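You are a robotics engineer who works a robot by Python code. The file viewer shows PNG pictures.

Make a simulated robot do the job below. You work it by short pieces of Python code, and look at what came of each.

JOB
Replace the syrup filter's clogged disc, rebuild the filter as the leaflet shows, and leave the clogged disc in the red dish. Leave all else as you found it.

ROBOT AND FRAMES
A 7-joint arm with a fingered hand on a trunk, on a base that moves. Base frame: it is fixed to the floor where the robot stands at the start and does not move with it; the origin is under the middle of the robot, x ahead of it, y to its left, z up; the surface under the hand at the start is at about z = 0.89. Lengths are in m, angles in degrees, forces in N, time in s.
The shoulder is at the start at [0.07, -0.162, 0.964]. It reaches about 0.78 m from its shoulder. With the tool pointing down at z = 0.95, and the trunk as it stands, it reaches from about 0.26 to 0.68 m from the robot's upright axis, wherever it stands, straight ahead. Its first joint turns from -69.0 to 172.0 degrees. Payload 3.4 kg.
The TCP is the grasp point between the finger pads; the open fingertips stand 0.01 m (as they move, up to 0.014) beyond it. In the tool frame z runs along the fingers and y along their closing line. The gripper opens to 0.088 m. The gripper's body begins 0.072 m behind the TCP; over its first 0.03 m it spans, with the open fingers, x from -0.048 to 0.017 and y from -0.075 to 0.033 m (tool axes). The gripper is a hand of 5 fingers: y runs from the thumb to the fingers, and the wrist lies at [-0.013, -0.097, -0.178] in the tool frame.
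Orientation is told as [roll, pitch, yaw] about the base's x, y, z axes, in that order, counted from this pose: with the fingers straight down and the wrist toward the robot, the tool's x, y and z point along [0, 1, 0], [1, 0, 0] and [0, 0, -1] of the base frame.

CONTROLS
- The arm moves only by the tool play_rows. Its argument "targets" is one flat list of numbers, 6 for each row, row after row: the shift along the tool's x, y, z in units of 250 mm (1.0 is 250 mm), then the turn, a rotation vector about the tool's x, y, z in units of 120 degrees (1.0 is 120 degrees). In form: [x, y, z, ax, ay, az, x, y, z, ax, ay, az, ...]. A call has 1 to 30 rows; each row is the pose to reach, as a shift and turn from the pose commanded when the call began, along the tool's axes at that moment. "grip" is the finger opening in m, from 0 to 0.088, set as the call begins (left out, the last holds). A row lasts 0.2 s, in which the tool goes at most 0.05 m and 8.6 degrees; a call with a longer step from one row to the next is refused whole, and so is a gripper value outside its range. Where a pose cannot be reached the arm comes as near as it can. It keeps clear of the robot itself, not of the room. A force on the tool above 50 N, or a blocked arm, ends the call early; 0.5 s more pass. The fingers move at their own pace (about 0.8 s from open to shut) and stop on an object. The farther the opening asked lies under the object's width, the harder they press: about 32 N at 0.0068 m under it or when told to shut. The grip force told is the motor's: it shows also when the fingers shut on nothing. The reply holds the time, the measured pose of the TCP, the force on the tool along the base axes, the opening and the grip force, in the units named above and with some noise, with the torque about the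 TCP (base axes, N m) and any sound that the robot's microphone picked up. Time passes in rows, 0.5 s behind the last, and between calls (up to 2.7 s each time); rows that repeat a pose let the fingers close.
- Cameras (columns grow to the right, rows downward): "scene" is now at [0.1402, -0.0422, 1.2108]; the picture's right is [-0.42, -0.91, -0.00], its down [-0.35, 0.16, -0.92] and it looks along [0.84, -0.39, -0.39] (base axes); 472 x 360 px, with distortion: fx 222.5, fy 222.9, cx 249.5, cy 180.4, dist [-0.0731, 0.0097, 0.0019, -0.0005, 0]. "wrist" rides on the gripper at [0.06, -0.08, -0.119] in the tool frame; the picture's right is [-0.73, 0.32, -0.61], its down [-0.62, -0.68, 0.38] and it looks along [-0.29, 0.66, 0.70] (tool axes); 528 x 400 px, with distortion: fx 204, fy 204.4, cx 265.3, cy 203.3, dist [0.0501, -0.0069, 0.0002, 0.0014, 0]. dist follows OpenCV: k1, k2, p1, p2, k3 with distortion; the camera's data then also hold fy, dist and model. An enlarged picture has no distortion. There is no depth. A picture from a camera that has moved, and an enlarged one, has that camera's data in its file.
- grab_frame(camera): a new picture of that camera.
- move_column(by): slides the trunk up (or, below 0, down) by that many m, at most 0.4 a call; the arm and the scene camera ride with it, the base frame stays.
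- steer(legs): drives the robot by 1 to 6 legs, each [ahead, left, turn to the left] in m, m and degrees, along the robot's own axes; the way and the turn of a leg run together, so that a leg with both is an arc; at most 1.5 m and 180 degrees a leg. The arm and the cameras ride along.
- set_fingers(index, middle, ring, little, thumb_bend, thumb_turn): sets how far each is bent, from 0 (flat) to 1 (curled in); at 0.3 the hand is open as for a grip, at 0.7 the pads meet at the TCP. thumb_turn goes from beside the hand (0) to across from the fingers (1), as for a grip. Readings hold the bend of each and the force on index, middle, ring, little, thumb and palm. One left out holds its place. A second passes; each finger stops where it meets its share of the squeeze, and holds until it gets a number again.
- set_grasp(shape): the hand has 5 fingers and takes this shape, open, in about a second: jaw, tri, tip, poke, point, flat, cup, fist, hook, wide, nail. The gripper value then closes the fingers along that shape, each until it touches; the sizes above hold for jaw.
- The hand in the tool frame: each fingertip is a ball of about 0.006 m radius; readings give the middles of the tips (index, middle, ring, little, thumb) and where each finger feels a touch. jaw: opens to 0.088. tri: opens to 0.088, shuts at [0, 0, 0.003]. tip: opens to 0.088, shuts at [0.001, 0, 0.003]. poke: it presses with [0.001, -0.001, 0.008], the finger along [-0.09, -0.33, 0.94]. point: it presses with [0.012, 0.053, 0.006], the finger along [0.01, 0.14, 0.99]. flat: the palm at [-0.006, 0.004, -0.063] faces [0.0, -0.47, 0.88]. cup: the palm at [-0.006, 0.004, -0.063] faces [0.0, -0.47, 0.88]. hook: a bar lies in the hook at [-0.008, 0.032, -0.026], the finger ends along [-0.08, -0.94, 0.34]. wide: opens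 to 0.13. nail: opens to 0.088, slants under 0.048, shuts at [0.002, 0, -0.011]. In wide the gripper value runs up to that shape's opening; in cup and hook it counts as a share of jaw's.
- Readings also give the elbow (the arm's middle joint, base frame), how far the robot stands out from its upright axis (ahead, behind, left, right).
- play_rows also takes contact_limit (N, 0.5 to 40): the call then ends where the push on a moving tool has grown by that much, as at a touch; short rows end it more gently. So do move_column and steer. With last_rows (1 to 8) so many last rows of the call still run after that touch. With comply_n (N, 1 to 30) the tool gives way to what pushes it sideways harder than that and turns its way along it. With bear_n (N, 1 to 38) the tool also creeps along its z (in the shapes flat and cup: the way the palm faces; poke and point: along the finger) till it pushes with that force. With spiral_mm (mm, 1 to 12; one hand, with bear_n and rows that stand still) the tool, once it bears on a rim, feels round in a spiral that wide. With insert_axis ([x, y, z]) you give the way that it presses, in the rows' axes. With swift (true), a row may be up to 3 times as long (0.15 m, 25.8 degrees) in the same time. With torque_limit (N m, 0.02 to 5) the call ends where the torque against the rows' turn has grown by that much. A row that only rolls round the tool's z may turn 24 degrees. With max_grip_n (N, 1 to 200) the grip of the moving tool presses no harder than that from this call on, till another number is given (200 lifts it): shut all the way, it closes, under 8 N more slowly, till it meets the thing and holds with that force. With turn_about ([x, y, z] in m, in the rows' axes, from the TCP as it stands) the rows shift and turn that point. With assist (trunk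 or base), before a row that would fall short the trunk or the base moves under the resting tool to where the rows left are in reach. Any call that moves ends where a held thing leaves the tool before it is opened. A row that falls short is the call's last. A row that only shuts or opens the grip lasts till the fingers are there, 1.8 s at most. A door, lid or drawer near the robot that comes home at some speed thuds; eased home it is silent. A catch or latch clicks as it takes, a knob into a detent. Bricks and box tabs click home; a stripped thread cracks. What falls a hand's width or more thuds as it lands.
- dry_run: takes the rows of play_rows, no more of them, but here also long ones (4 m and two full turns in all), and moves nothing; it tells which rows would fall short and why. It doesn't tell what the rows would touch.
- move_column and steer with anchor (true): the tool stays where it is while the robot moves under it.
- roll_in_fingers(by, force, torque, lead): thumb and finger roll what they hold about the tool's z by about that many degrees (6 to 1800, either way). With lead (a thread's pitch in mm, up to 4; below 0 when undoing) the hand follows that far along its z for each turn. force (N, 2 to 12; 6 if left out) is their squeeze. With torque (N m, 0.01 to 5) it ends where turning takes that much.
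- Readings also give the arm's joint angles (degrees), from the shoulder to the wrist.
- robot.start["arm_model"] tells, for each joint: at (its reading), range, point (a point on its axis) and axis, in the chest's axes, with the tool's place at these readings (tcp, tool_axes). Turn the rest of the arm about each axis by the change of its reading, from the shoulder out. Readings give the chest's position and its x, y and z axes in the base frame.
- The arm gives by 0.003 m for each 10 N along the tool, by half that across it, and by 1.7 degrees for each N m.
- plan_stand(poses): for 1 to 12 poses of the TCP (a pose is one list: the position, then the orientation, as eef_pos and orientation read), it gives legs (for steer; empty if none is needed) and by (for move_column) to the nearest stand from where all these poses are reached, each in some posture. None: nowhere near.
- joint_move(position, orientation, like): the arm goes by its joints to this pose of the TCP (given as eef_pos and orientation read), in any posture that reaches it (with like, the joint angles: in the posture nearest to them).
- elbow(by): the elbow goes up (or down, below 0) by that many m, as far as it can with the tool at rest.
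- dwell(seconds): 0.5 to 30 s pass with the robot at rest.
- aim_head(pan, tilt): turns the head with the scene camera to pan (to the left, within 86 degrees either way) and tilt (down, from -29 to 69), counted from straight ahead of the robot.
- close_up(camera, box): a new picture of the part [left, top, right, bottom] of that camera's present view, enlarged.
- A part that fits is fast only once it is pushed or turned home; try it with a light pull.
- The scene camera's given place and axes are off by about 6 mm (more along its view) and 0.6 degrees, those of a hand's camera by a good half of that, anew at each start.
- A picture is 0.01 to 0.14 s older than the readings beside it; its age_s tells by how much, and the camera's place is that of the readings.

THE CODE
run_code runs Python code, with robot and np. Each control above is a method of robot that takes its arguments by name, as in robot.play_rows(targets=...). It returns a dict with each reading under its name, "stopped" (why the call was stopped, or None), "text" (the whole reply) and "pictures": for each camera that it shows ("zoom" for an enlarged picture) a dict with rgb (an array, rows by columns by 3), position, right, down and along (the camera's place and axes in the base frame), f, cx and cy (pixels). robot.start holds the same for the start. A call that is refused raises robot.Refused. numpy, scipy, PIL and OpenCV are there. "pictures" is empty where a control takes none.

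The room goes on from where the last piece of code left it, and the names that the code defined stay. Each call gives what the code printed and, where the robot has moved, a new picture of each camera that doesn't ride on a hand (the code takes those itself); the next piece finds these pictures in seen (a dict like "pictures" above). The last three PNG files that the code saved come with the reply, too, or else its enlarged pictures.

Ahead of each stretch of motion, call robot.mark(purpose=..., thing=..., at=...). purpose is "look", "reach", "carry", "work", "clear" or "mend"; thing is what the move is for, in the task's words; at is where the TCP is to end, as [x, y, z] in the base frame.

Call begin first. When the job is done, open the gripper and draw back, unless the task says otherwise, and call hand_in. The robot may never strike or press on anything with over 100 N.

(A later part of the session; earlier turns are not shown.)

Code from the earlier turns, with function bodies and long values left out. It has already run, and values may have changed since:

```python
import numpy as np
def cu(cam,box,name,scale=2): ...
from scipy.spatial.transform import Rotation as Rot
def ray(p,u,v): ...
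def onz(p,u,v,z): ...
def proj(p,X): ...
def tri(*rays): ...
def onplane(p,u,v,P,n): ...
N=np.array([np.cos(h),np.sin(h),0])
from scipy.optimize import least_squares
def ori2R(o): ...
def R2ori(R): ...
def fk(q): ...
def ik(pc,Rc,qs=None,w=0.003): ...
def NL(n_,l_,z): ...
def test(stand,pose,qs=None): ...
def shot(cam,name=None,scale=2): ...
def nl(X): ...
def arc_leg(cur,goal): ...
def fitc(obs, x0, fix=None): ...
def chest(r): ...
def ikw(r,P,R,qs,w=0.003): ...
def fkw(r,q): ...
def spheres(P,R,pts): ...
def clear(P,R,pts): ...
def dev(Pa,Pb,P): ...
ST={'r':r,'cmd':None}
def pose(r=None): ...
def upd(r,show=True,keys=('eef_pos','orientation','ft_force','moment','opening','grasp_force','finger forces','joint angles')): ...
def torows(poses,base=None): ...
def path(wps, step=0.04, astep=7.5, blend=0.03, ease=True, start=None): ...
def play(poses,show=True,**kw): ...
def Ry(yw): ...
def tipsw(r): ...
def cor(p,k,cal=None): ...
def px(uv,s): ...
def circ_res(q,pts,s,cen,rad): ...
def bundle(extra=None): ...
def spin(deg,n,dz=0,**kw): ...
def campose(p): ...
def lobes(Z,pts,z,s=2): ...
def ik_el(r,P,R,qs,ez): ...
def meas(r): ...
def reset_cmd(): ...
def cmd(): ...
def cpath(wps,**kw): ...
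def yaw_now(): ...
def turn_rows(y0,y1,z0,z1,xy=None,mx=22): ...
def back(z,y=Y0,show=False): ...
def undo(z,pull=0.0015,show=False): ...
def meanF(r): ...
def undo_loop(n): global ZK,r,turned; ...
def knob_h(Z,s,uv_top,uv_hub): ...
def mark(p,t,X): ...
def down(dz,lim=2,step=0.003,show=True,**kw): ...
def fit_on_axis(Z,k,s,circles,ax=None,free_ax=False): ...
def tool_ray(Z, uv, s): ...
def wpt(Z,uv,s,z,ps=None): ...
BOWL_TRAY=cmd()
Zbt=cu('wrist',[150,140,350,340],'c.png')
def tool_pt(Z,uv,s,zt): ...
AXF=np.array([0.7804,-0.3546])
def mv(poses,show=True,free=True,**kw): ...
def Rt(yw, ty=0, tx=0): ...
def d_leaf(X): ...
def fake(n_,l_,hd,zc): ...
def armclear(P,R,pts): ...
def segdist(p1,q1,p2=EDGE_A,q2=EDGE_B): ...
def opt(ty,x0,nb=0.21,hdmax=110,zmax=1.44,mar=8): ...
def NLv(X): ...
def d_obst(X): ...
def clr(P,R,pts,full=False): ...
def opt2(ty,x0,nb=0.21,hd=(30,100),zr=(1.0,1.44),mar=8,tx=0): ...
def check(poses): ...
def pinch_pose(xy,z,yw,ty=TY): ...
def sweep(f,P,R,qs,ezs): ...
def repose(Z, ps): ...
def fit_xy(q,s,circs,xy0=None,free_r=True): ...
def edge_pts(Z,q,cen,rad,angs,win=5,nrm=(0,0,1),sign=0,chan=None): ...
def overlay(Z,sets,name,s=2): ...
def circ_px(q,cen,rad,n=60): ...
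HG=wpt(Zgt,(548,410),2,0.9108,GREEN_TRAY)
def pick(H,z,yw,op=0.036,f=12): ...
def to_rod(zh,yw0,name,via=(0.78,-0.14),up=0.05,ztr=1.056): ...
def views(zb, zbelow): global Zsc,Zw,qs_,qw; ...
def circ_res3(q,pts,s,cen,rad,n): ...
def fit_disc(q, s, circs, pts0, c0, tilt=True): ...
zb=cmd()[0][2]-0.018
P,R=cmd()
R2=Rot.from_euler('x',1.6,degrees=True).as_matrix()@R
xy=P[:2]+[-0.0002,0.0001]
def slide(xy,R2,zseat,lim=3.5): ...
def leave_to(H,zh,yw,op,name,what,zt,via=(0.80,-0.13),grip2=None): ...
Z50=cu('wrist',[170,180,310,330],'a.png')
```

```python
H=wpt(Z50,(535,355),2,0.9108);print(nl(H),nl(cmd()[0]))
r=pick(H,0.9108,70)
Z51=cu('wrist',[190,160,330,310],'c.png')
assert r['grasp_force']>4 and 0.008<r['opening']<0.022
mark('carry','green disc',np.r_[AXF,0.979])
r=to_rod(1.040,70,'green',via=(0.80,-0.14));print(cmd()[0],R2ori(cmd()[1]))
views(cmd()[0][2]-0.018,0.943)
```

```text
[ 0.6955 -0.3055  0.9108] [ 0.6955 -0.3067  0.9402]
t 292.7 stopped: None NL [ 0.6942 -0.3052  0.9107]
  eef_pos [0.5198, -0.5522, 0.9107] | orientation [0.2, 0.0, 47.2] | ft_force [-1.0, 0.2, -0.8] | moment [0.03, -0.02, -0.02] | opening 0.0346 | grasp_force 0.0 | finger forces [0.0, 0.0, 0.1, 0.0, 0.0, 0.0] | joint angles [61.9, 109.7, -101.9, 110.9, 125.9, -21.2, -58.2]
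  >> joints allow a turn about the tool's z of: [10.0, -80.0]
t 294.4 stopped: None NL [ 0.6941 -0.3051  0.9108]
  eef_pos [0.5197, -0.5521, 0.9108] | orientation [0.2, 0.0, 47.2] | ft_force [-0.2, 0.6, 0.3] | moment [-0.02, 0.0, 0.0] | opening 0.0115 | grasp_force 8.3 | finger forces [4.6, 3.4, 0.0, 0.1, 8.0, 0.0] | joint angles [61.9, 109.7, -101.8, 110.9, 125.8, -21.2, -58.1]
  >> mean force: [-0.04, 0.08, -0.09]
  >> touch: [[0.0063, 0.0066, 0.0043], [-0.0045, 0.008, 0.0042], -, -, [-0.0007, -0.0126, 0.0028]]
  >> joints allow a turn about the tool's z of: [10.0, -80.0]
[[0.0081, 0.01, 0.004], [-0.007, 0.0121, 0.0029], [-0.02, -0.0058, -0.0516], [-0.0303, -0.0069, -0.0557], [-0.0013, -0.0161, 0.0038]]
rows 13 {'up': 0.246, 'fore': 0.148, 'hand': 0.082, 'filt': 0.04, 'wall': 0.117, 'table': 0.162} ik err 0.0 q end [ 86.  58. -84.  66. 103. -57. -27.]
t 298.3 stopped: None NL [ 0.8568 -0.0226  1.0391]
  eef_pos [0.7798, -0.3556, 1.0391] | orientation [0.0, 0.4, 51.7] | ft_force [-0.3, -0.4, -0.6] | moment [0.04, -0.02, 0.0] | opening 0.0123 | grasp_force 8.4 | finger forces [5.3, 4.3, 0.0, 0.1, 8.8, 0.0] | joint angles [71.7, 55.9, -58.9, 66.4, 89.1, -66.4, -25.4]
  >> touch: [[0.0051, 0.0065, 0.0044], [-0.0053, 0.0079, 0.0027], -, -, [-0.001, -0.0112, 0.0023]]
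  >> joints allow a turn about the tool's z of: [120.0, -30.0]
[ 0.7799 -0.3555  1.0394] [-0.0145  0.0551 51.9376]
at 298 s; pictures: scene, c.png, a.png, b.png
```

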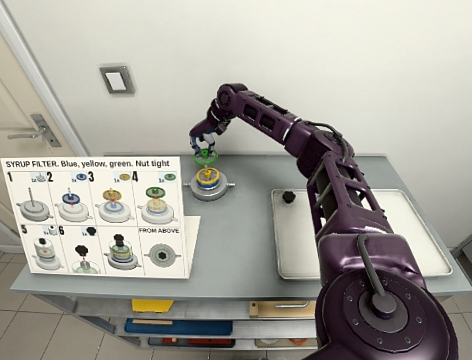

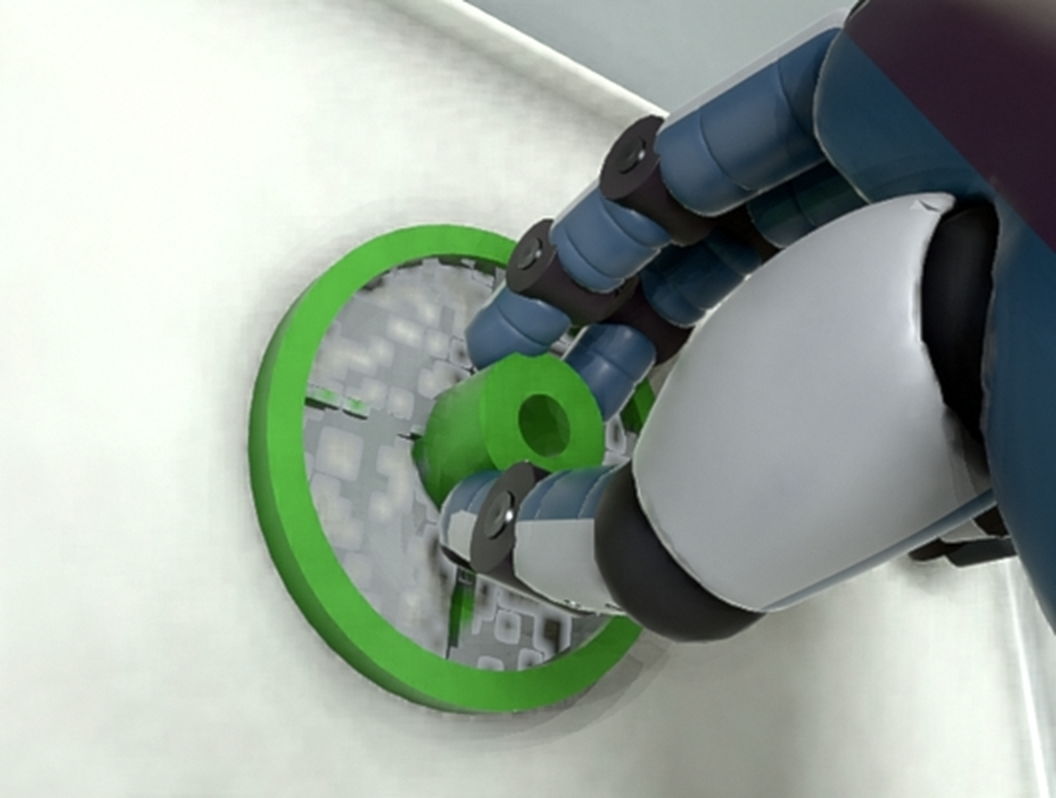

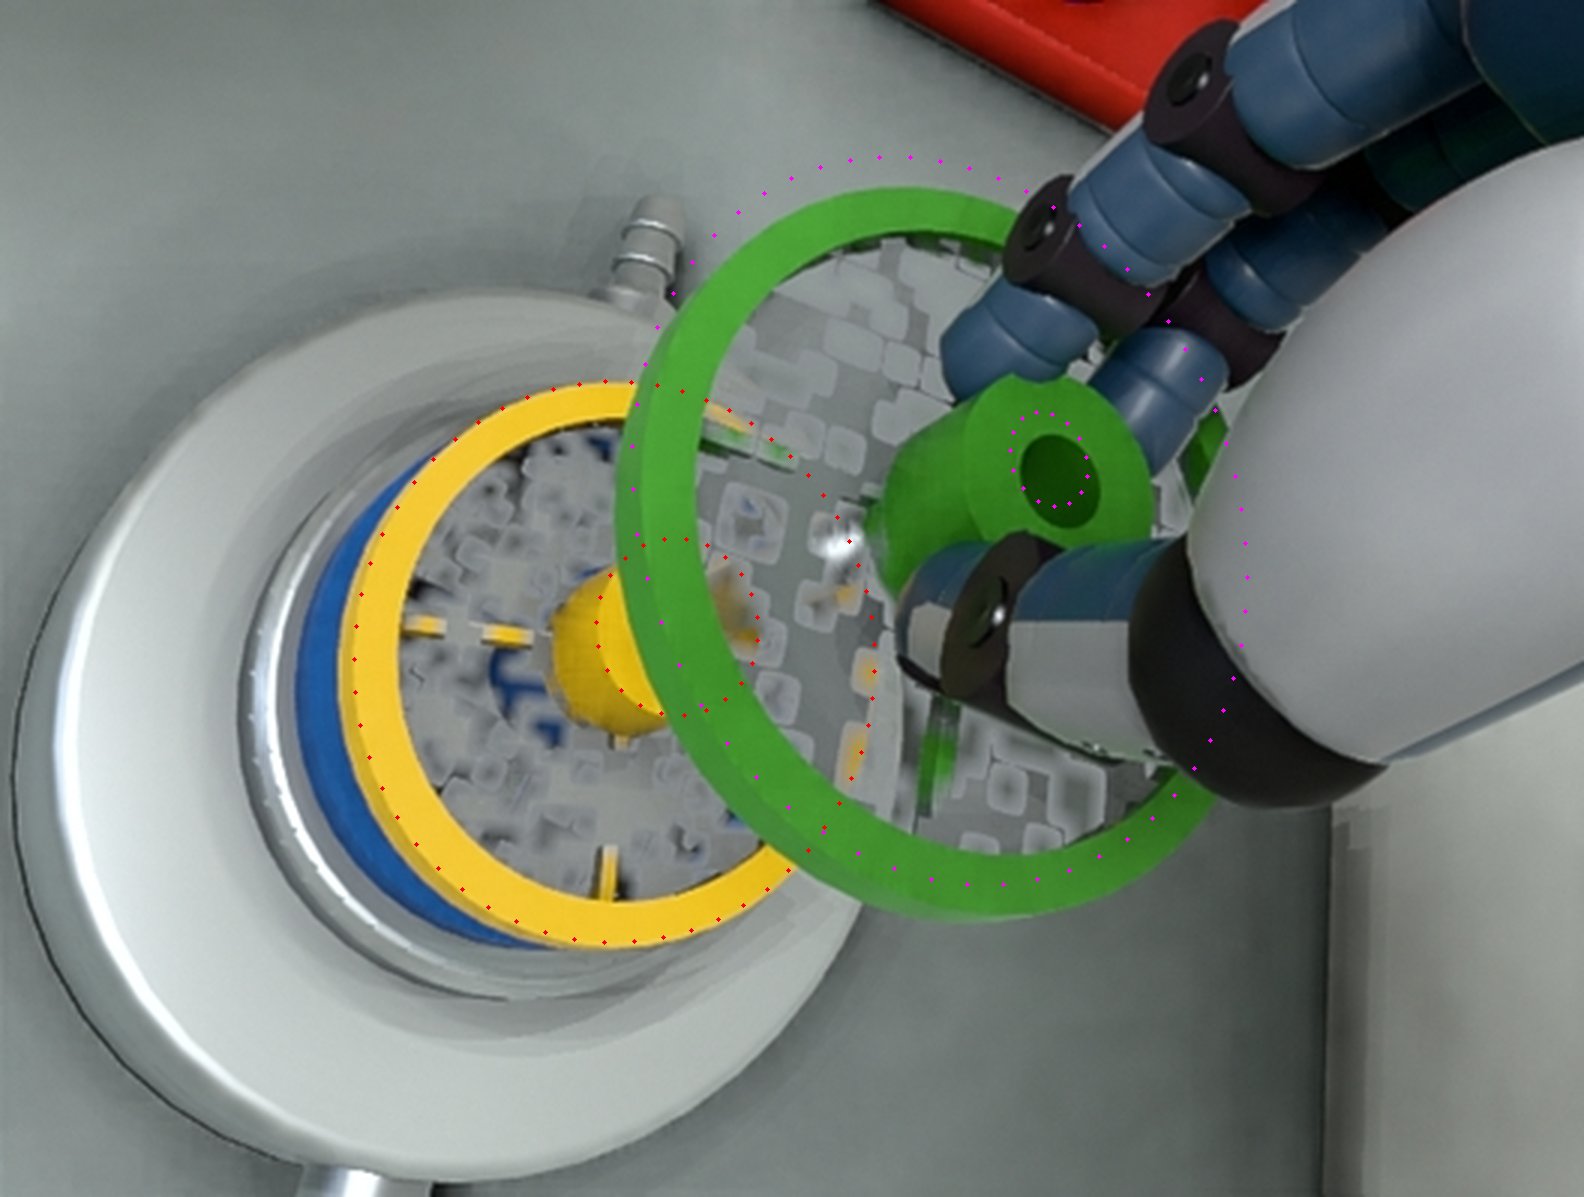

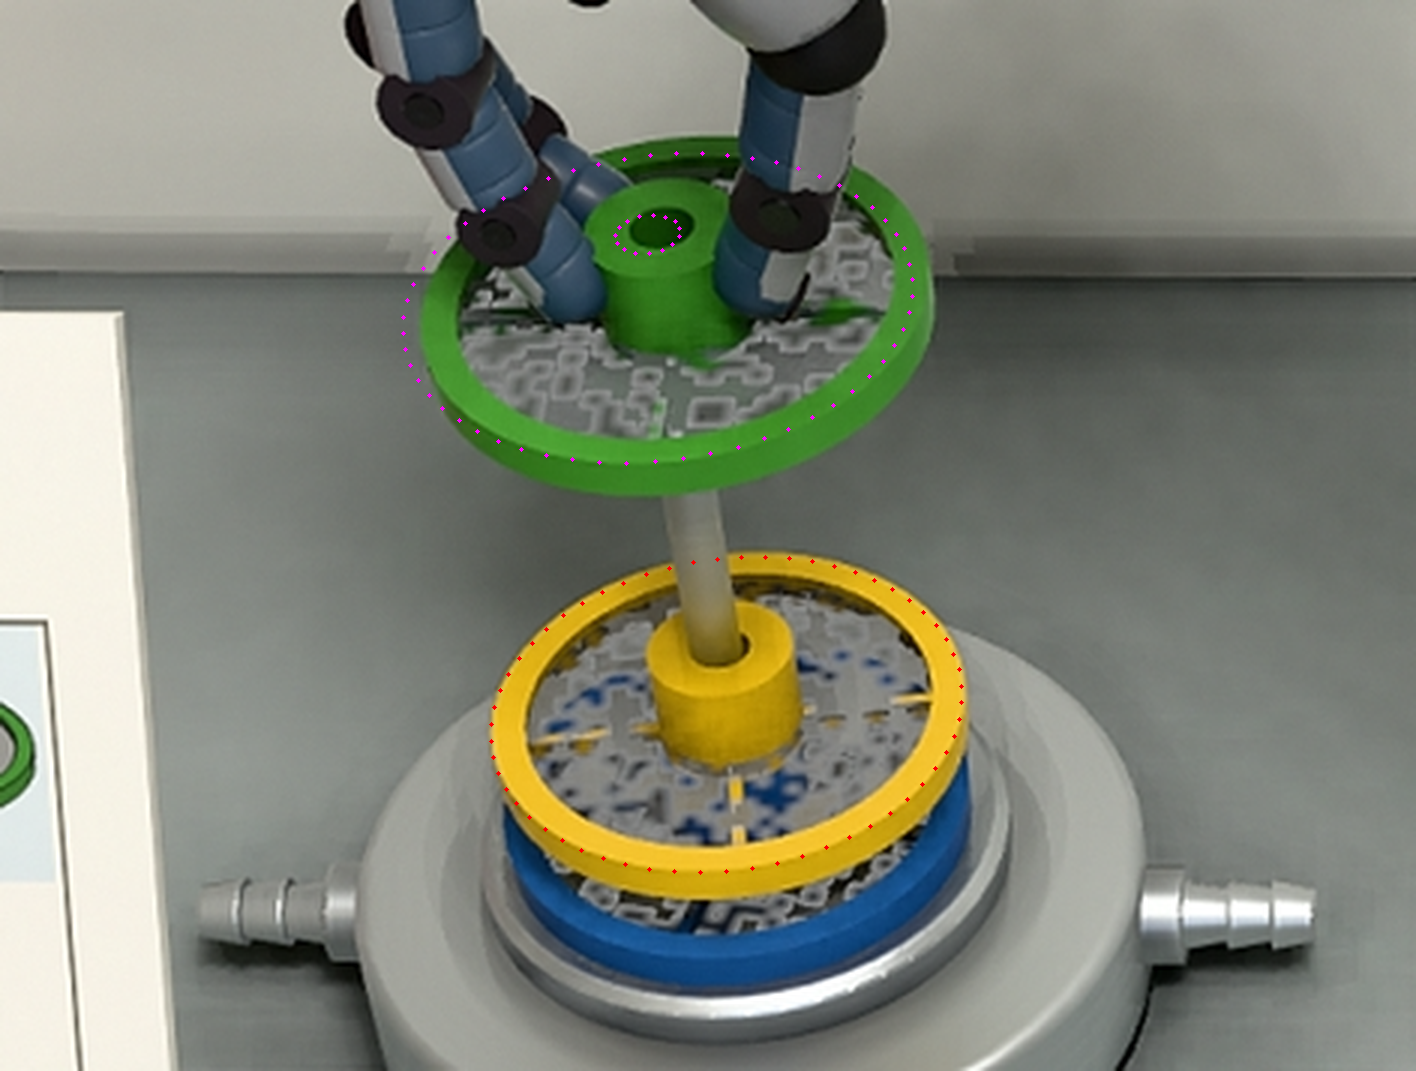

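```python
zb=cmd()[0][2]-0.018
print('wrist green',fit_disc(qw,3,[(0.036,0.006,[(905,186),(830,198),(770,226),(720,270),(975,196),(1012,212),(1060,908),(1140,870),(1200,818)]),(0.036,0,[(615,500),(628,605),(685,740),(775,848),(880,908)])],[(0.018,(1060,481))],np.r_[AXF,zb]))
print('wrist yellow',fit_disc(qw,3,[(0.036,0.006,[(605,381),(520,396),(440,452),(790,875),(730,921),(660,944)]),(0.036,0,[(338,670),(360,790),(415,875),(500,932)])],[],np.r_[AXF,0.943],False))
print('scene green',fit_disc(qs_,3,[(0.036,0.006,[(421,320),(445,258),(600,152),(710,136),(860,168),(915,220),(933,285)]),(0.036,0,[(440,410),(500,468),(580,491),(660,496),(780,473),(875,415),(920,360)])],[(0.018,(661,228))],np.r_[AXF,zb]))
print('scene yellow',fit_disc(qs_,3,[(0.036,0.006,[(490,730),(515,655),(590,593),(665,564),(770,551),(860,568),(930,615),(966,685)]),(0.036,0,[(515,805),(580,868),(700,899),(820,880),(910,828)])],[(0.018,(720,648))],np.r_[AXF,0.943],False))
print('rod',onplane(qs_,*px((691,500),3),np.r_[AXF,0],N),onplane(qs_,*px((713,640),3),np.r_[AXF,0],N))
```

```text
wrist green (array([ 0.7819, -0.3574,  1.0208]), array([-0. ,  2.5]), 0.47)
wrist yellow (array([ 0.7801, -0.355 ,  0.9436]), array([ 0., -0.]), 0.43)
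scene green (array([ 0.781 , -0.3576,  1.0217]), array([-1.8,  2.9]), 0.48)
scene yellow (array([ 0.7812, -0.3552,  0.943 ]), array([-0., -0.]), 0.69)
rod [ 0.7805 -0.3544  0.9907] [ 0.7806 -0.3542  0.9631]
at 298 s; pictures: none, as the robot has not moved
```

```python
P,R=cmd();R2=Rot.from_euler('xy',[2.3,0.8],degrees=True).as_matrix()@R;xy=P[:2]+[-0.0010,0.0025]
r=slide(xy,R2,0.979)
Z52=cu('wrist',[190,160,330,310],'a.png');Zs52=cu('scene',[180,145,230,195],'b.png')
```

```text
t 302.4 stopped: stopped in row 14: the force on the tool changed by as much as was asked; the commanded pose now lies on the row's line, as far along as the tool got NL [ 0.8567 -0.0206  0.9783]
  eef_pos [0.7806, -0.3537, 0.9783] | orientation [2.1, -1.0, 52.0] | ft_force [-0.5, 0.2, 0.7] | moment [0.04, 0.0, 0.01] | opening 0.0128 | grasp_force 10.6 | finger forces [6.2, 5.7, 0.1, 0.0, 10.7, 0.0] | joint angles [64.6, 54.5, -59.4, 62.7, 93.1, -58.8, -31.0]
  >> touch: [[0.006, 0.0053, 0.0032], [-0.006, 0.0091, 0.0025], -, -, [-0.0005, -0.0112, 0.0021]]
  >> joints allow a turn about the tool's z of: [130.0, -30.0]
  >> stopped in row 14: the force on the tool changed by as much as was asked; the commanded pose now lies on the row's line, as far along as the tool got
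[ 0.7789 -0.353   0.9784]
at 302 s; pictures: scene, a.png, b.png
```

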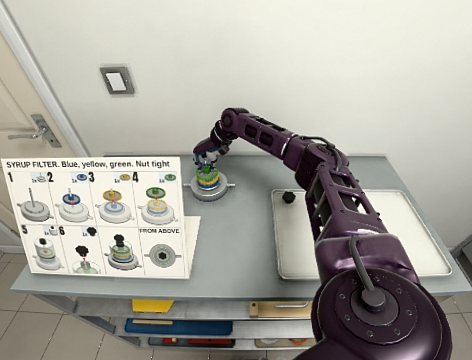

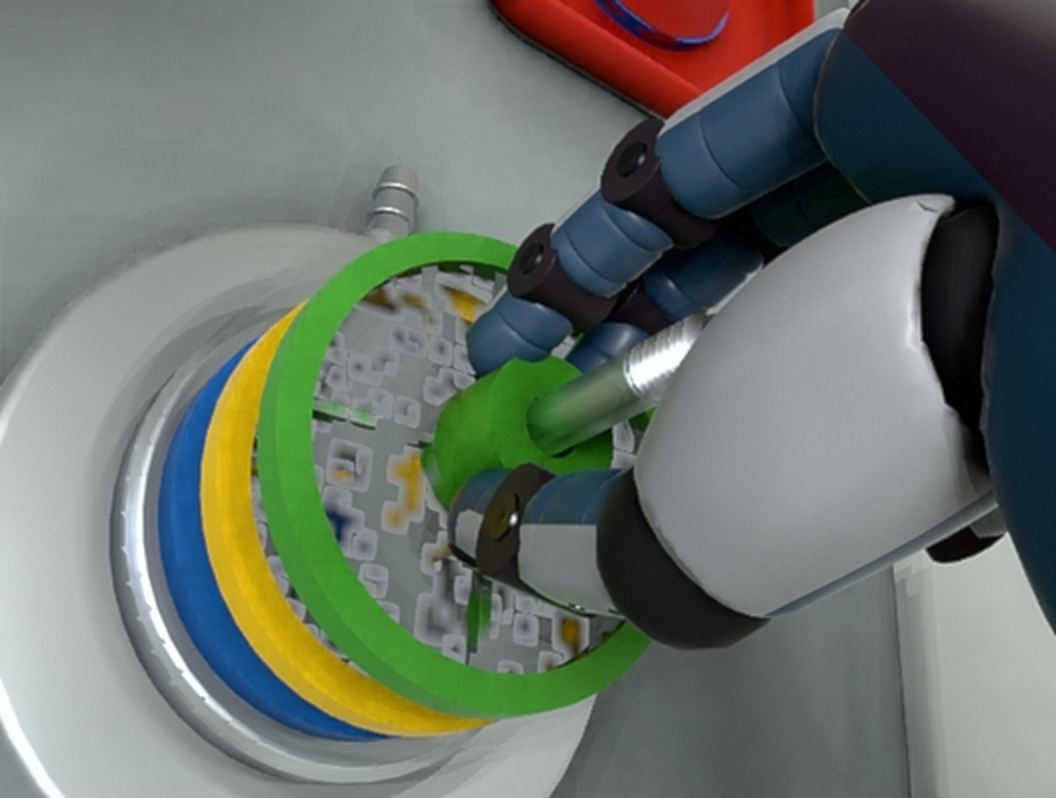

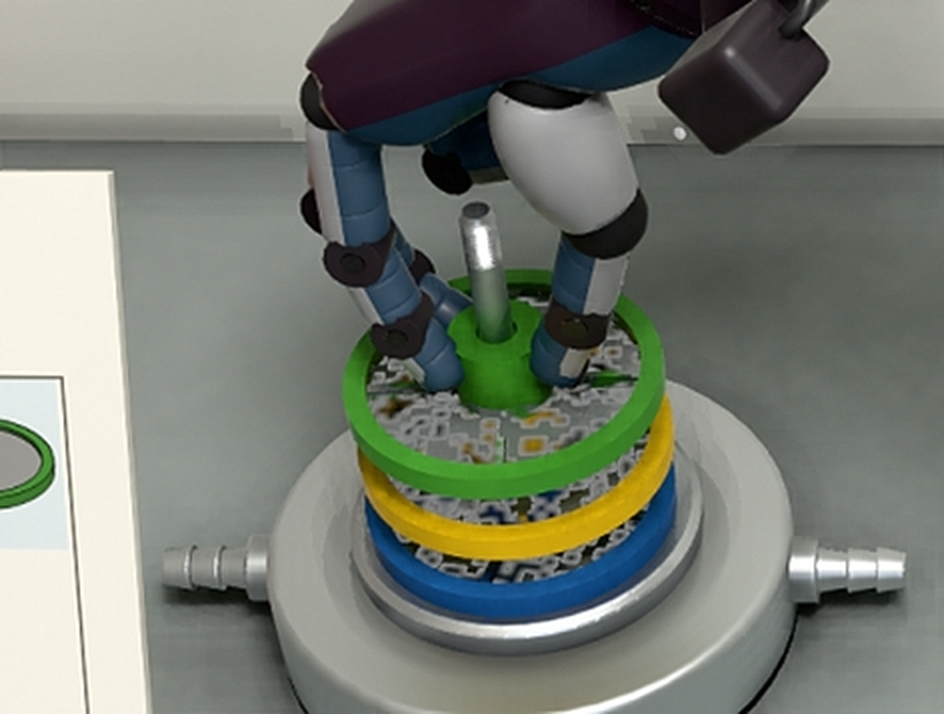

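```python
HB=wpt(Zbt,(594,393),2,0.9758,BOWL_TRAY);print(nl(HB))
r=leave_to(HB,1.003,70,0.036,'clear bowl','green disc',0.972,via=(0.825,-0.17),grip2=0.046)
Z53=cu('wrist',[150,170,330,340],'a.png');Zs53=cu('scene',[178,150,238,210],'b.png')
```

```text
[ 0.7751 -0.4097  0.9758]
rows 15 {'up': 0.241, 'fore': 0.142, 'hand': 0.081, 'filt': -0.001, 'wall': 0.118, 'table': 0.228} ik err 0.0 q end [ 81. 112. -96.  82. 131. -59. -70.]
t 308.0 stopped: None NL [ 0.7746 -0.4084  1.0029]
  eef_pos [0.5534, -0.6786, 1.0029] | orientation [-0.1, 0.0, 46.8] | ft_force [0.0, -0.8, -0.5] | moment [-0.01, 0.03, -0.02] | opening 0.0444 | grasp_force 0.1 | finger forces [0.0, 0.1, 0.1, 0.1, 0.0, 0.1] | joint angles [62.5, 112.5, -87.1, 82.8, 142.4, -53.7, -76.2]
  >> joints allow a turn about the tool's z of: [90.0, -30.0]
at 308 s; pictures: scene, a.png, b.png
```

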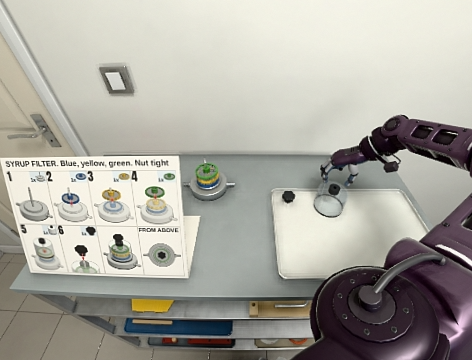

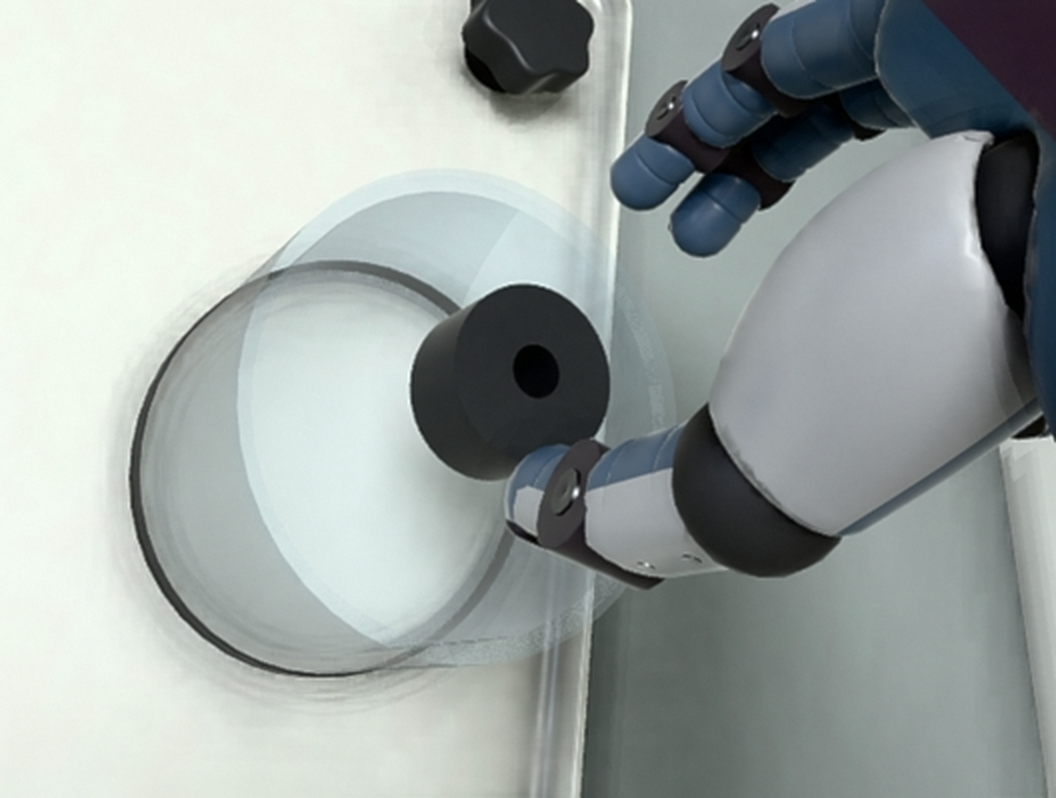

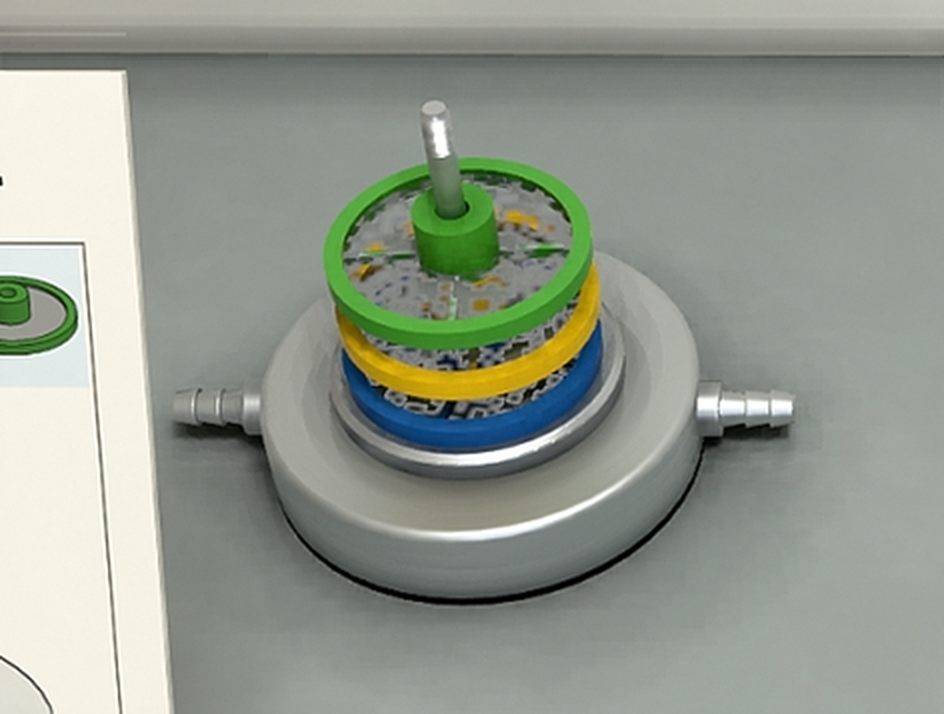

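```python
H=wpt(Z53,(536,371),2,0.9758);print(nl(H),nl(cmd()[0]))
r=pick(H,0.9718,70,op=0.046,f=18)
Z54=cu('wrist',[150,140,350,340],'c.png')
assert r['grasp_force']>6 and 0.015<r['opening']<0.03
mark('carry','clear bowl',np.r_[AXF,0.997])
P,R=cmd()
ps=cpath([(P+[0,0,0.05],R),(NL(0.80,-0.30,1.085),Ry(72)),(NL(0.84,-0.12,1.122),Ry(75)),(np.r_[AXF,1.124],Ry(75)),(np.r_[AXF,1.09],Ry(75))],step=0.035,blend=0.014,ease=False)
ps+=path([(np.r_[AXF,1.056],Ry(75))],start=ps[-1],step=0.016)
check(ps);r=mv(ps);print(cmd()[0])
Pm_,Rm_=meas(ST['r']);zb=cmd()[0][2]-0.079
Zw=cu('wrist',[140,170,310,340],'a.png');qw=repose(Zw,(cmd()[0],Rm_))
overlay(Zw,[(circ_px(qw,np.r_[AXF,0.967],0.0358),(255,0,0)),(circ_px(qw,np.r_[AXF,zb],0.046),(255,0,255)),(circ_px(qw,np.r_[AXF,zb+0.083],0.0045,16),(255,0,255)),(circ_px(qw,np.r_[AXF,zb+0.083],0.0153,30),(255,0,255))],'a.png',3)
Zsc=cu('scene',[176,134,238,192],'b.png',3);qs_=cor(Zsc,'s')
overlay(Zsc,[(circ_px(qs_,np.r_[AXF,0.967],0.0358),(255,0,0)),(circ_px(qs_,np.r_[AXF,zb],0.046),(255,0,255)),(circ_px(qs_,np.r_[AXF,zb+0.083],0.0045,16),(255,0,255)),(circ_px(qs_,np.r_[AXF,1.0145],0.0026,10),(255,0,0))],'b.png',3)
```

```text
[ 0.7748 -0.4102  0.9758] [ 0.775  -0.409   1.0034]
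t 309.8 stopped: None NL [ 0.776  -0.4097  0.9722]
  eef_pos [0.5542, -0.6803, 0.9722] | orientation [0.0, -0.1, 46.8] | ft_force [-0.8, -0.7, -1.0] | moment [0.03, 0.01, 0.04] | opening 0.0444 | grasp_force 0.1 | finger forces [0.1, 0.1, 0.0, 0.1, 0.0, 0.0] | joint angles [64.6, 110.3, -93.9, 81.3, 145.1, -50.1, -80.6]
  >> joints allow a turn about the tool's z of: [100.0, -30.0]
t 311.3 stopped: None NL [ 0.7757 -0.4109  0.9712]
  eef_pos [0.5535, -0.6813, 0.9712] | orientation [0.0, -0.1, 46.8] | ft_force [0.0, -0.5, 0.2] | moment [-0.03, -0.03, -0.02] | opening 0.0234 | grasp_force 12.2 | finger forces [5.4, 6.2, 0.0, 0.0, 12.3, 0.1] | joint angles [64.6, 110.2, -94.0, 81.1, 145.1, -50.3, -80.8]
  >> mean force: [-0.05, 0.07, 0.55]
  >> touch: [[0.005, 0.012, 0.0034], [-0.0064, 0.011, 0.0031], -, -, [0.0005, -0.0176, 0.0023]]
  >> joints allow a turn about the tool's z of: [100.0, -30.0]
[[0.0075, 0.0151, 0.0028], [-0.0082, 0.0149, 0.0026], [-0.0218, -0.0057, -0.0473], [-0.0309, -0.0077, -0.0536], [0.0003, -0.0218, 0.0024]]
rows 20 {'up': 0.247, 'fore': 0.154, 'hand': 0.085, 'filt': 0.055, 'wall': 0.117, 'table': 0.239} ik err 0.0001 q end [ 89.  58. -86.  65. 104. -59. -27.]
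t 316.3 stopped: None NL [ 0.8568 -0.0217  1.0556]
  eef_pos [0.7802, -0.3547, 1.0556] | orientation [-0.1, 0.3, 52.0] | ft_force [0.3, 0.3, -1.3] | moment [0.02, 0.03, -0.01] | opening 0.0203 | grasp_force 17.7 | finger forces [7.7, 8.6, 0.0, 0.1, 15.4, 0.0] | joint angles [78.9, 57.3, -69.0, 66.2, 94.7, -64.3, -25.6]
  >> touch: [[0.0047, 0.011, 0.0023], [-0.0062, 0.011, 0.003], -, -, [-0.0009, -0.0184, 0.0013]]
  >> joints allow a turn about the tool's z of: [120.0, -30.0]
[ 0.7807 -0.3546  1.0554]
at 316 s; pictures: scene, c.png, a.png, b.png
```

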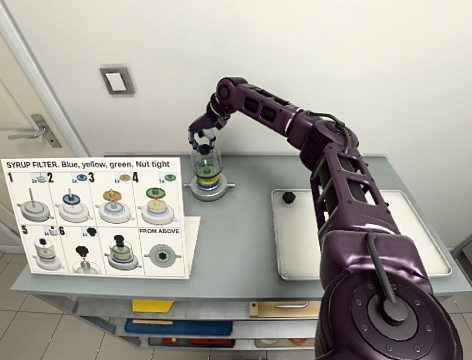

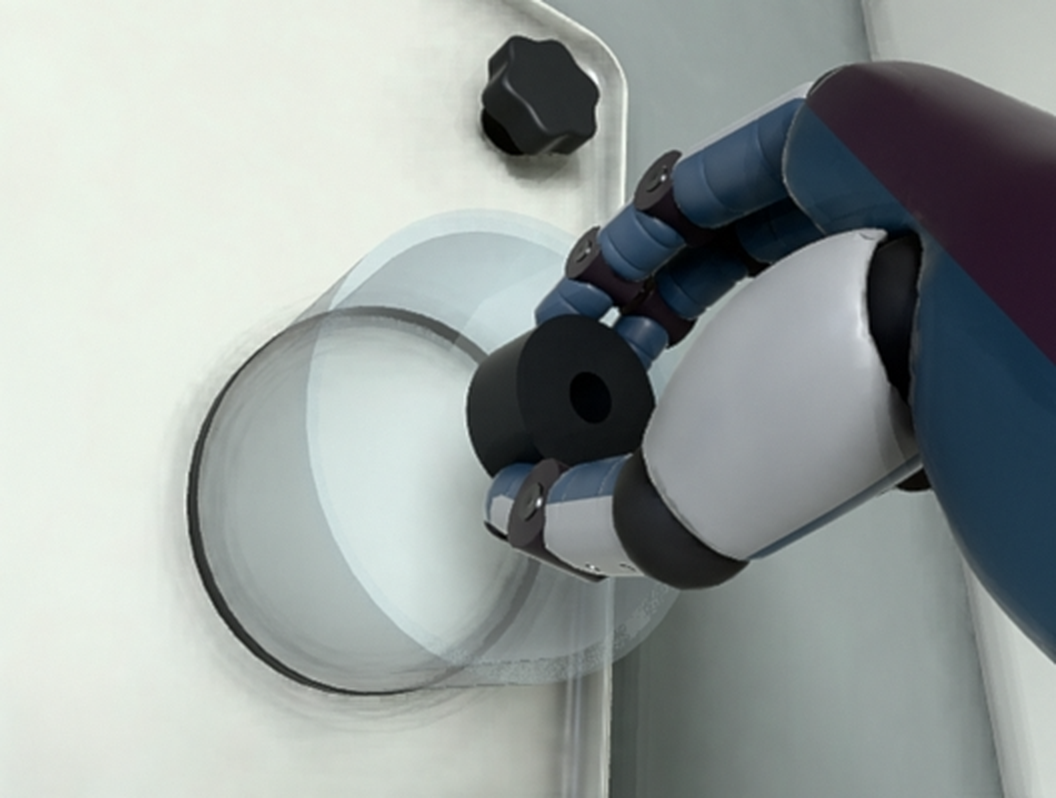

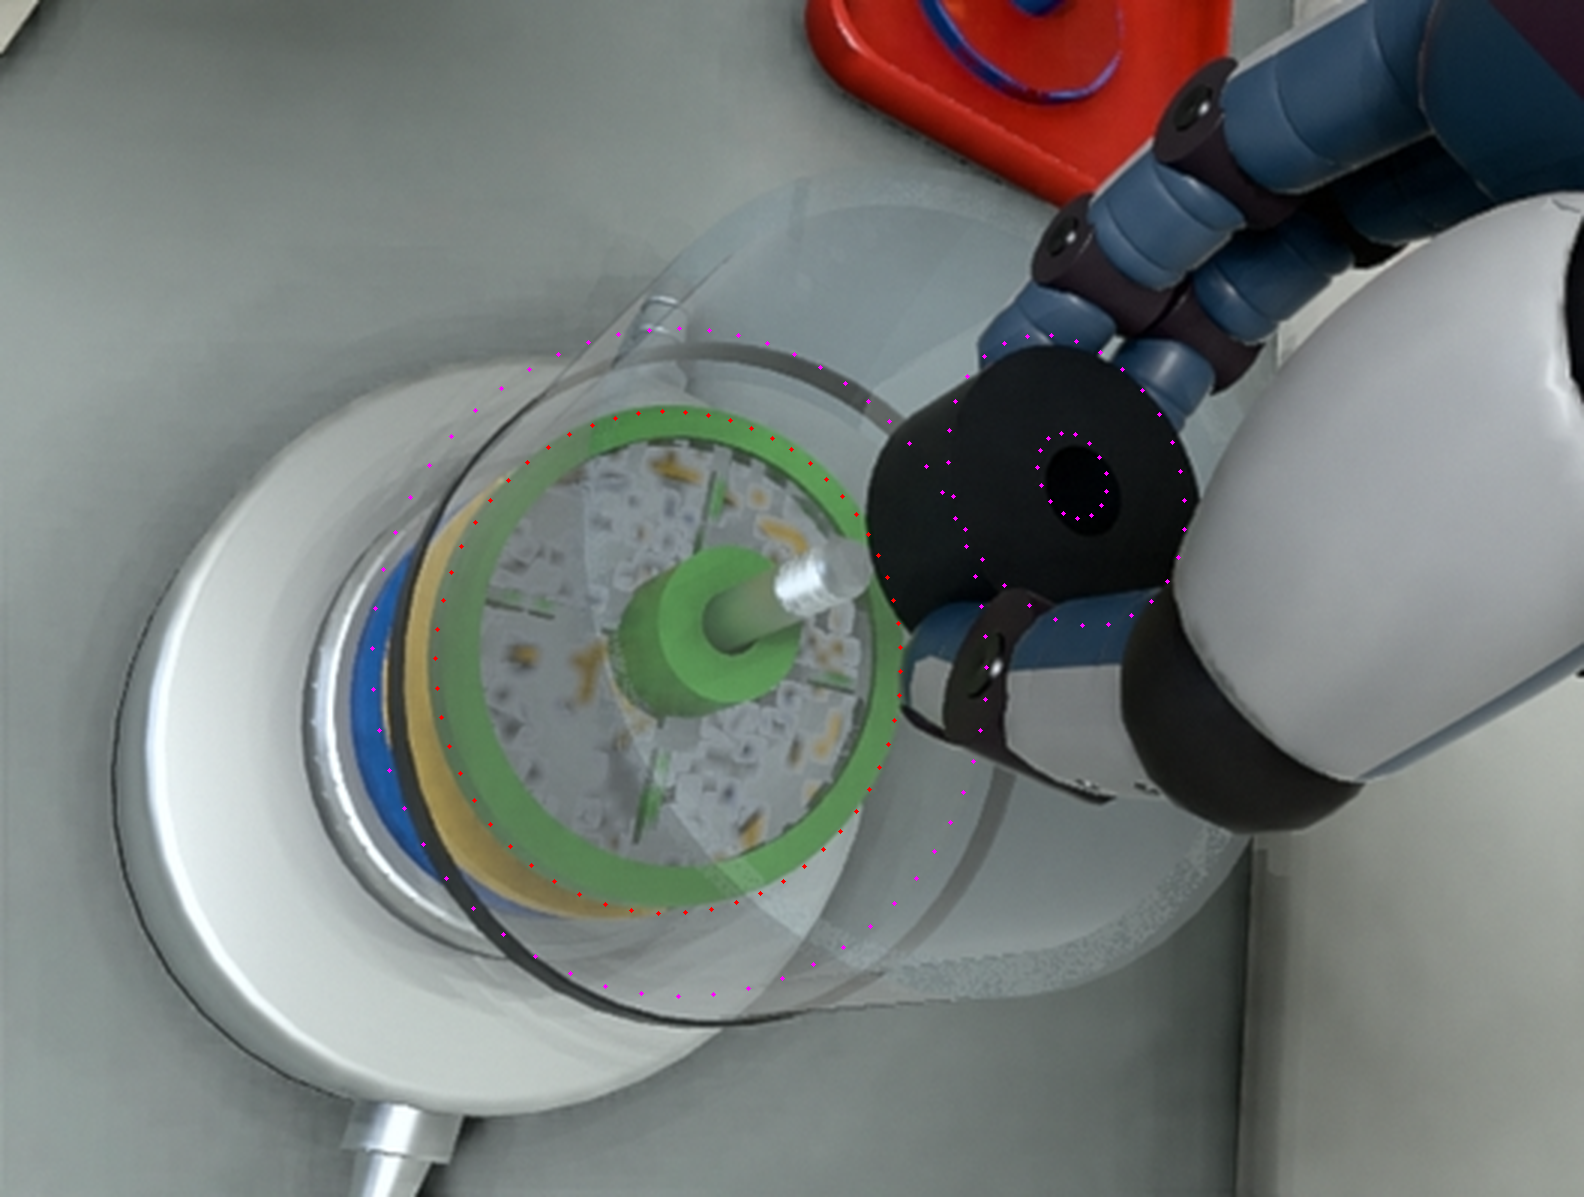

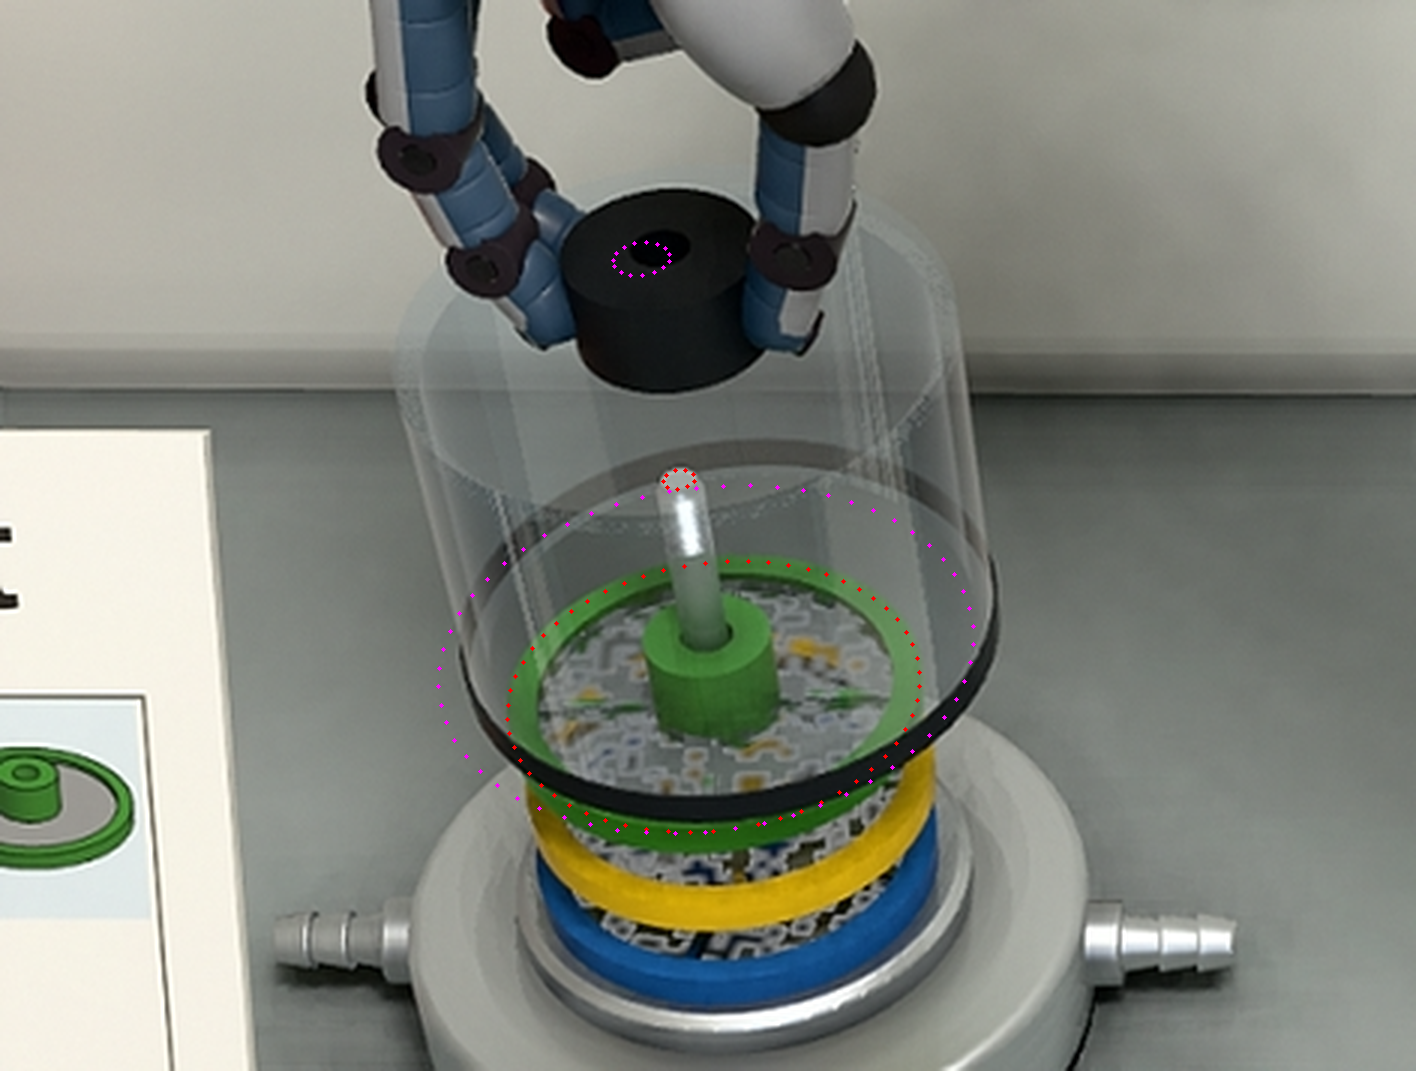

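```python
print('wrist bowl',fit_disc(qw,3,[(0.046,0,[(388,680),(398,780),(430,870),(490,945),(580,1003),(700,1026),(440,515),(480,445)])],[(0.083,(1083,490))],np.r_[AXF,zb]))
print('wrist green',fit_disc(qw,3,[(0.036,0.006,[(680,405),(590,421),(780,435),(850,505),(880,775),(820,855),(740,898)])],[(0.018,(730,626))],np.r_[AXF,0.961],False))
print('wrist tip',onz(qw,*px((852,565),3),1.0145))
print('scene bowl',fit_disc(qs_,3,[(0.046,0,[(468,700),(520,770),(600,810),(700,822),(820,805),(920,745),(985,675)])],[(0.083,(660,249))],np.r_[AXF,zb]))
print('scene tip',onz(qs_,*px((680,479),3),1.0145))
```

```text
wrist bowl (array([ 0.7821, -0.3589,  0.9763]), array([-0.5,  1.8]), 0.92)
wrist green (array([ 0.7808, -0.3542,  0.9612]), array([0., 0.]), 0.53)
wrist tip [ 0.7803 -0.3537  1.0145]
scene bowl (array([ 0.7821, -0.3594,  0.9765]), array([-0.5,  1. ]), 0.56)
scene tip [ 0.7804 -0.3549  1.0145]
at 316 s; pictures: none, as the robot has not moved
```

```python
P,R=cmd();R2=Rot.from_euler('xy',[1.4,0.5],degrees=True).as_matrix()@R;xy=P[:2]+[-0.0011,0.0029]
zs=np.r_[P[2]-0.002,np.arange(1.049,1.036,-0.005),np.arange(1.035,1.0245,-0.003),np.arange(1.021,1.004,-0.005),np.arange(1.003,0.9925,-0.002)]
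r=mv([(np.r_[xy,z],R2) for z in zs],contact_limit=4,free=False);print(cmd()[0])
Z55=cu('wrist',[190,160,330,310],'a.png');Zs55=cu('scene',[178,148,238,208],'b.png',3)
```

```text
t 320.8 stopped: stopped in row 18: the force on the tool changed by as much as was asked; the commanded pose now lies on the row's line, as far along as the tool got NL [ 0.8546 -0.0197  0.9949]
  eef_pos [0.779, -0.3521, 0.9949] | orientation [1.2, -0.5, 52.2] | ft_force [2.4, -0.9, 1.2] | moment [0.03, 0.0, -0.01] | opening 0.0202 | grasp_force 18.4 | finger forces [7.9, 8.4, 0.0, 0.1, 15.3, 0.1] | joint angles [70.9, 56.3, -67.9, 64.6, 96.1, -57.5, -28.9]
  >> touch: [[0.006, 0.0103, 0.0032], [-0.0072, 0.0122, 0.0027], -, -, [-0.001, -0.0166, 0.0022]]
  >> joints allow a turn about the tool's z of: [130.0, -30.0]
  >> stopped in row 18: the force on the tool changed by as much as was asked; the commanded pose now lies on the row's line, as far along as the tool got
[ 0.7796 -0.3517  0.9949]
at 321 s; pictures: scene, a.png, b.png
```

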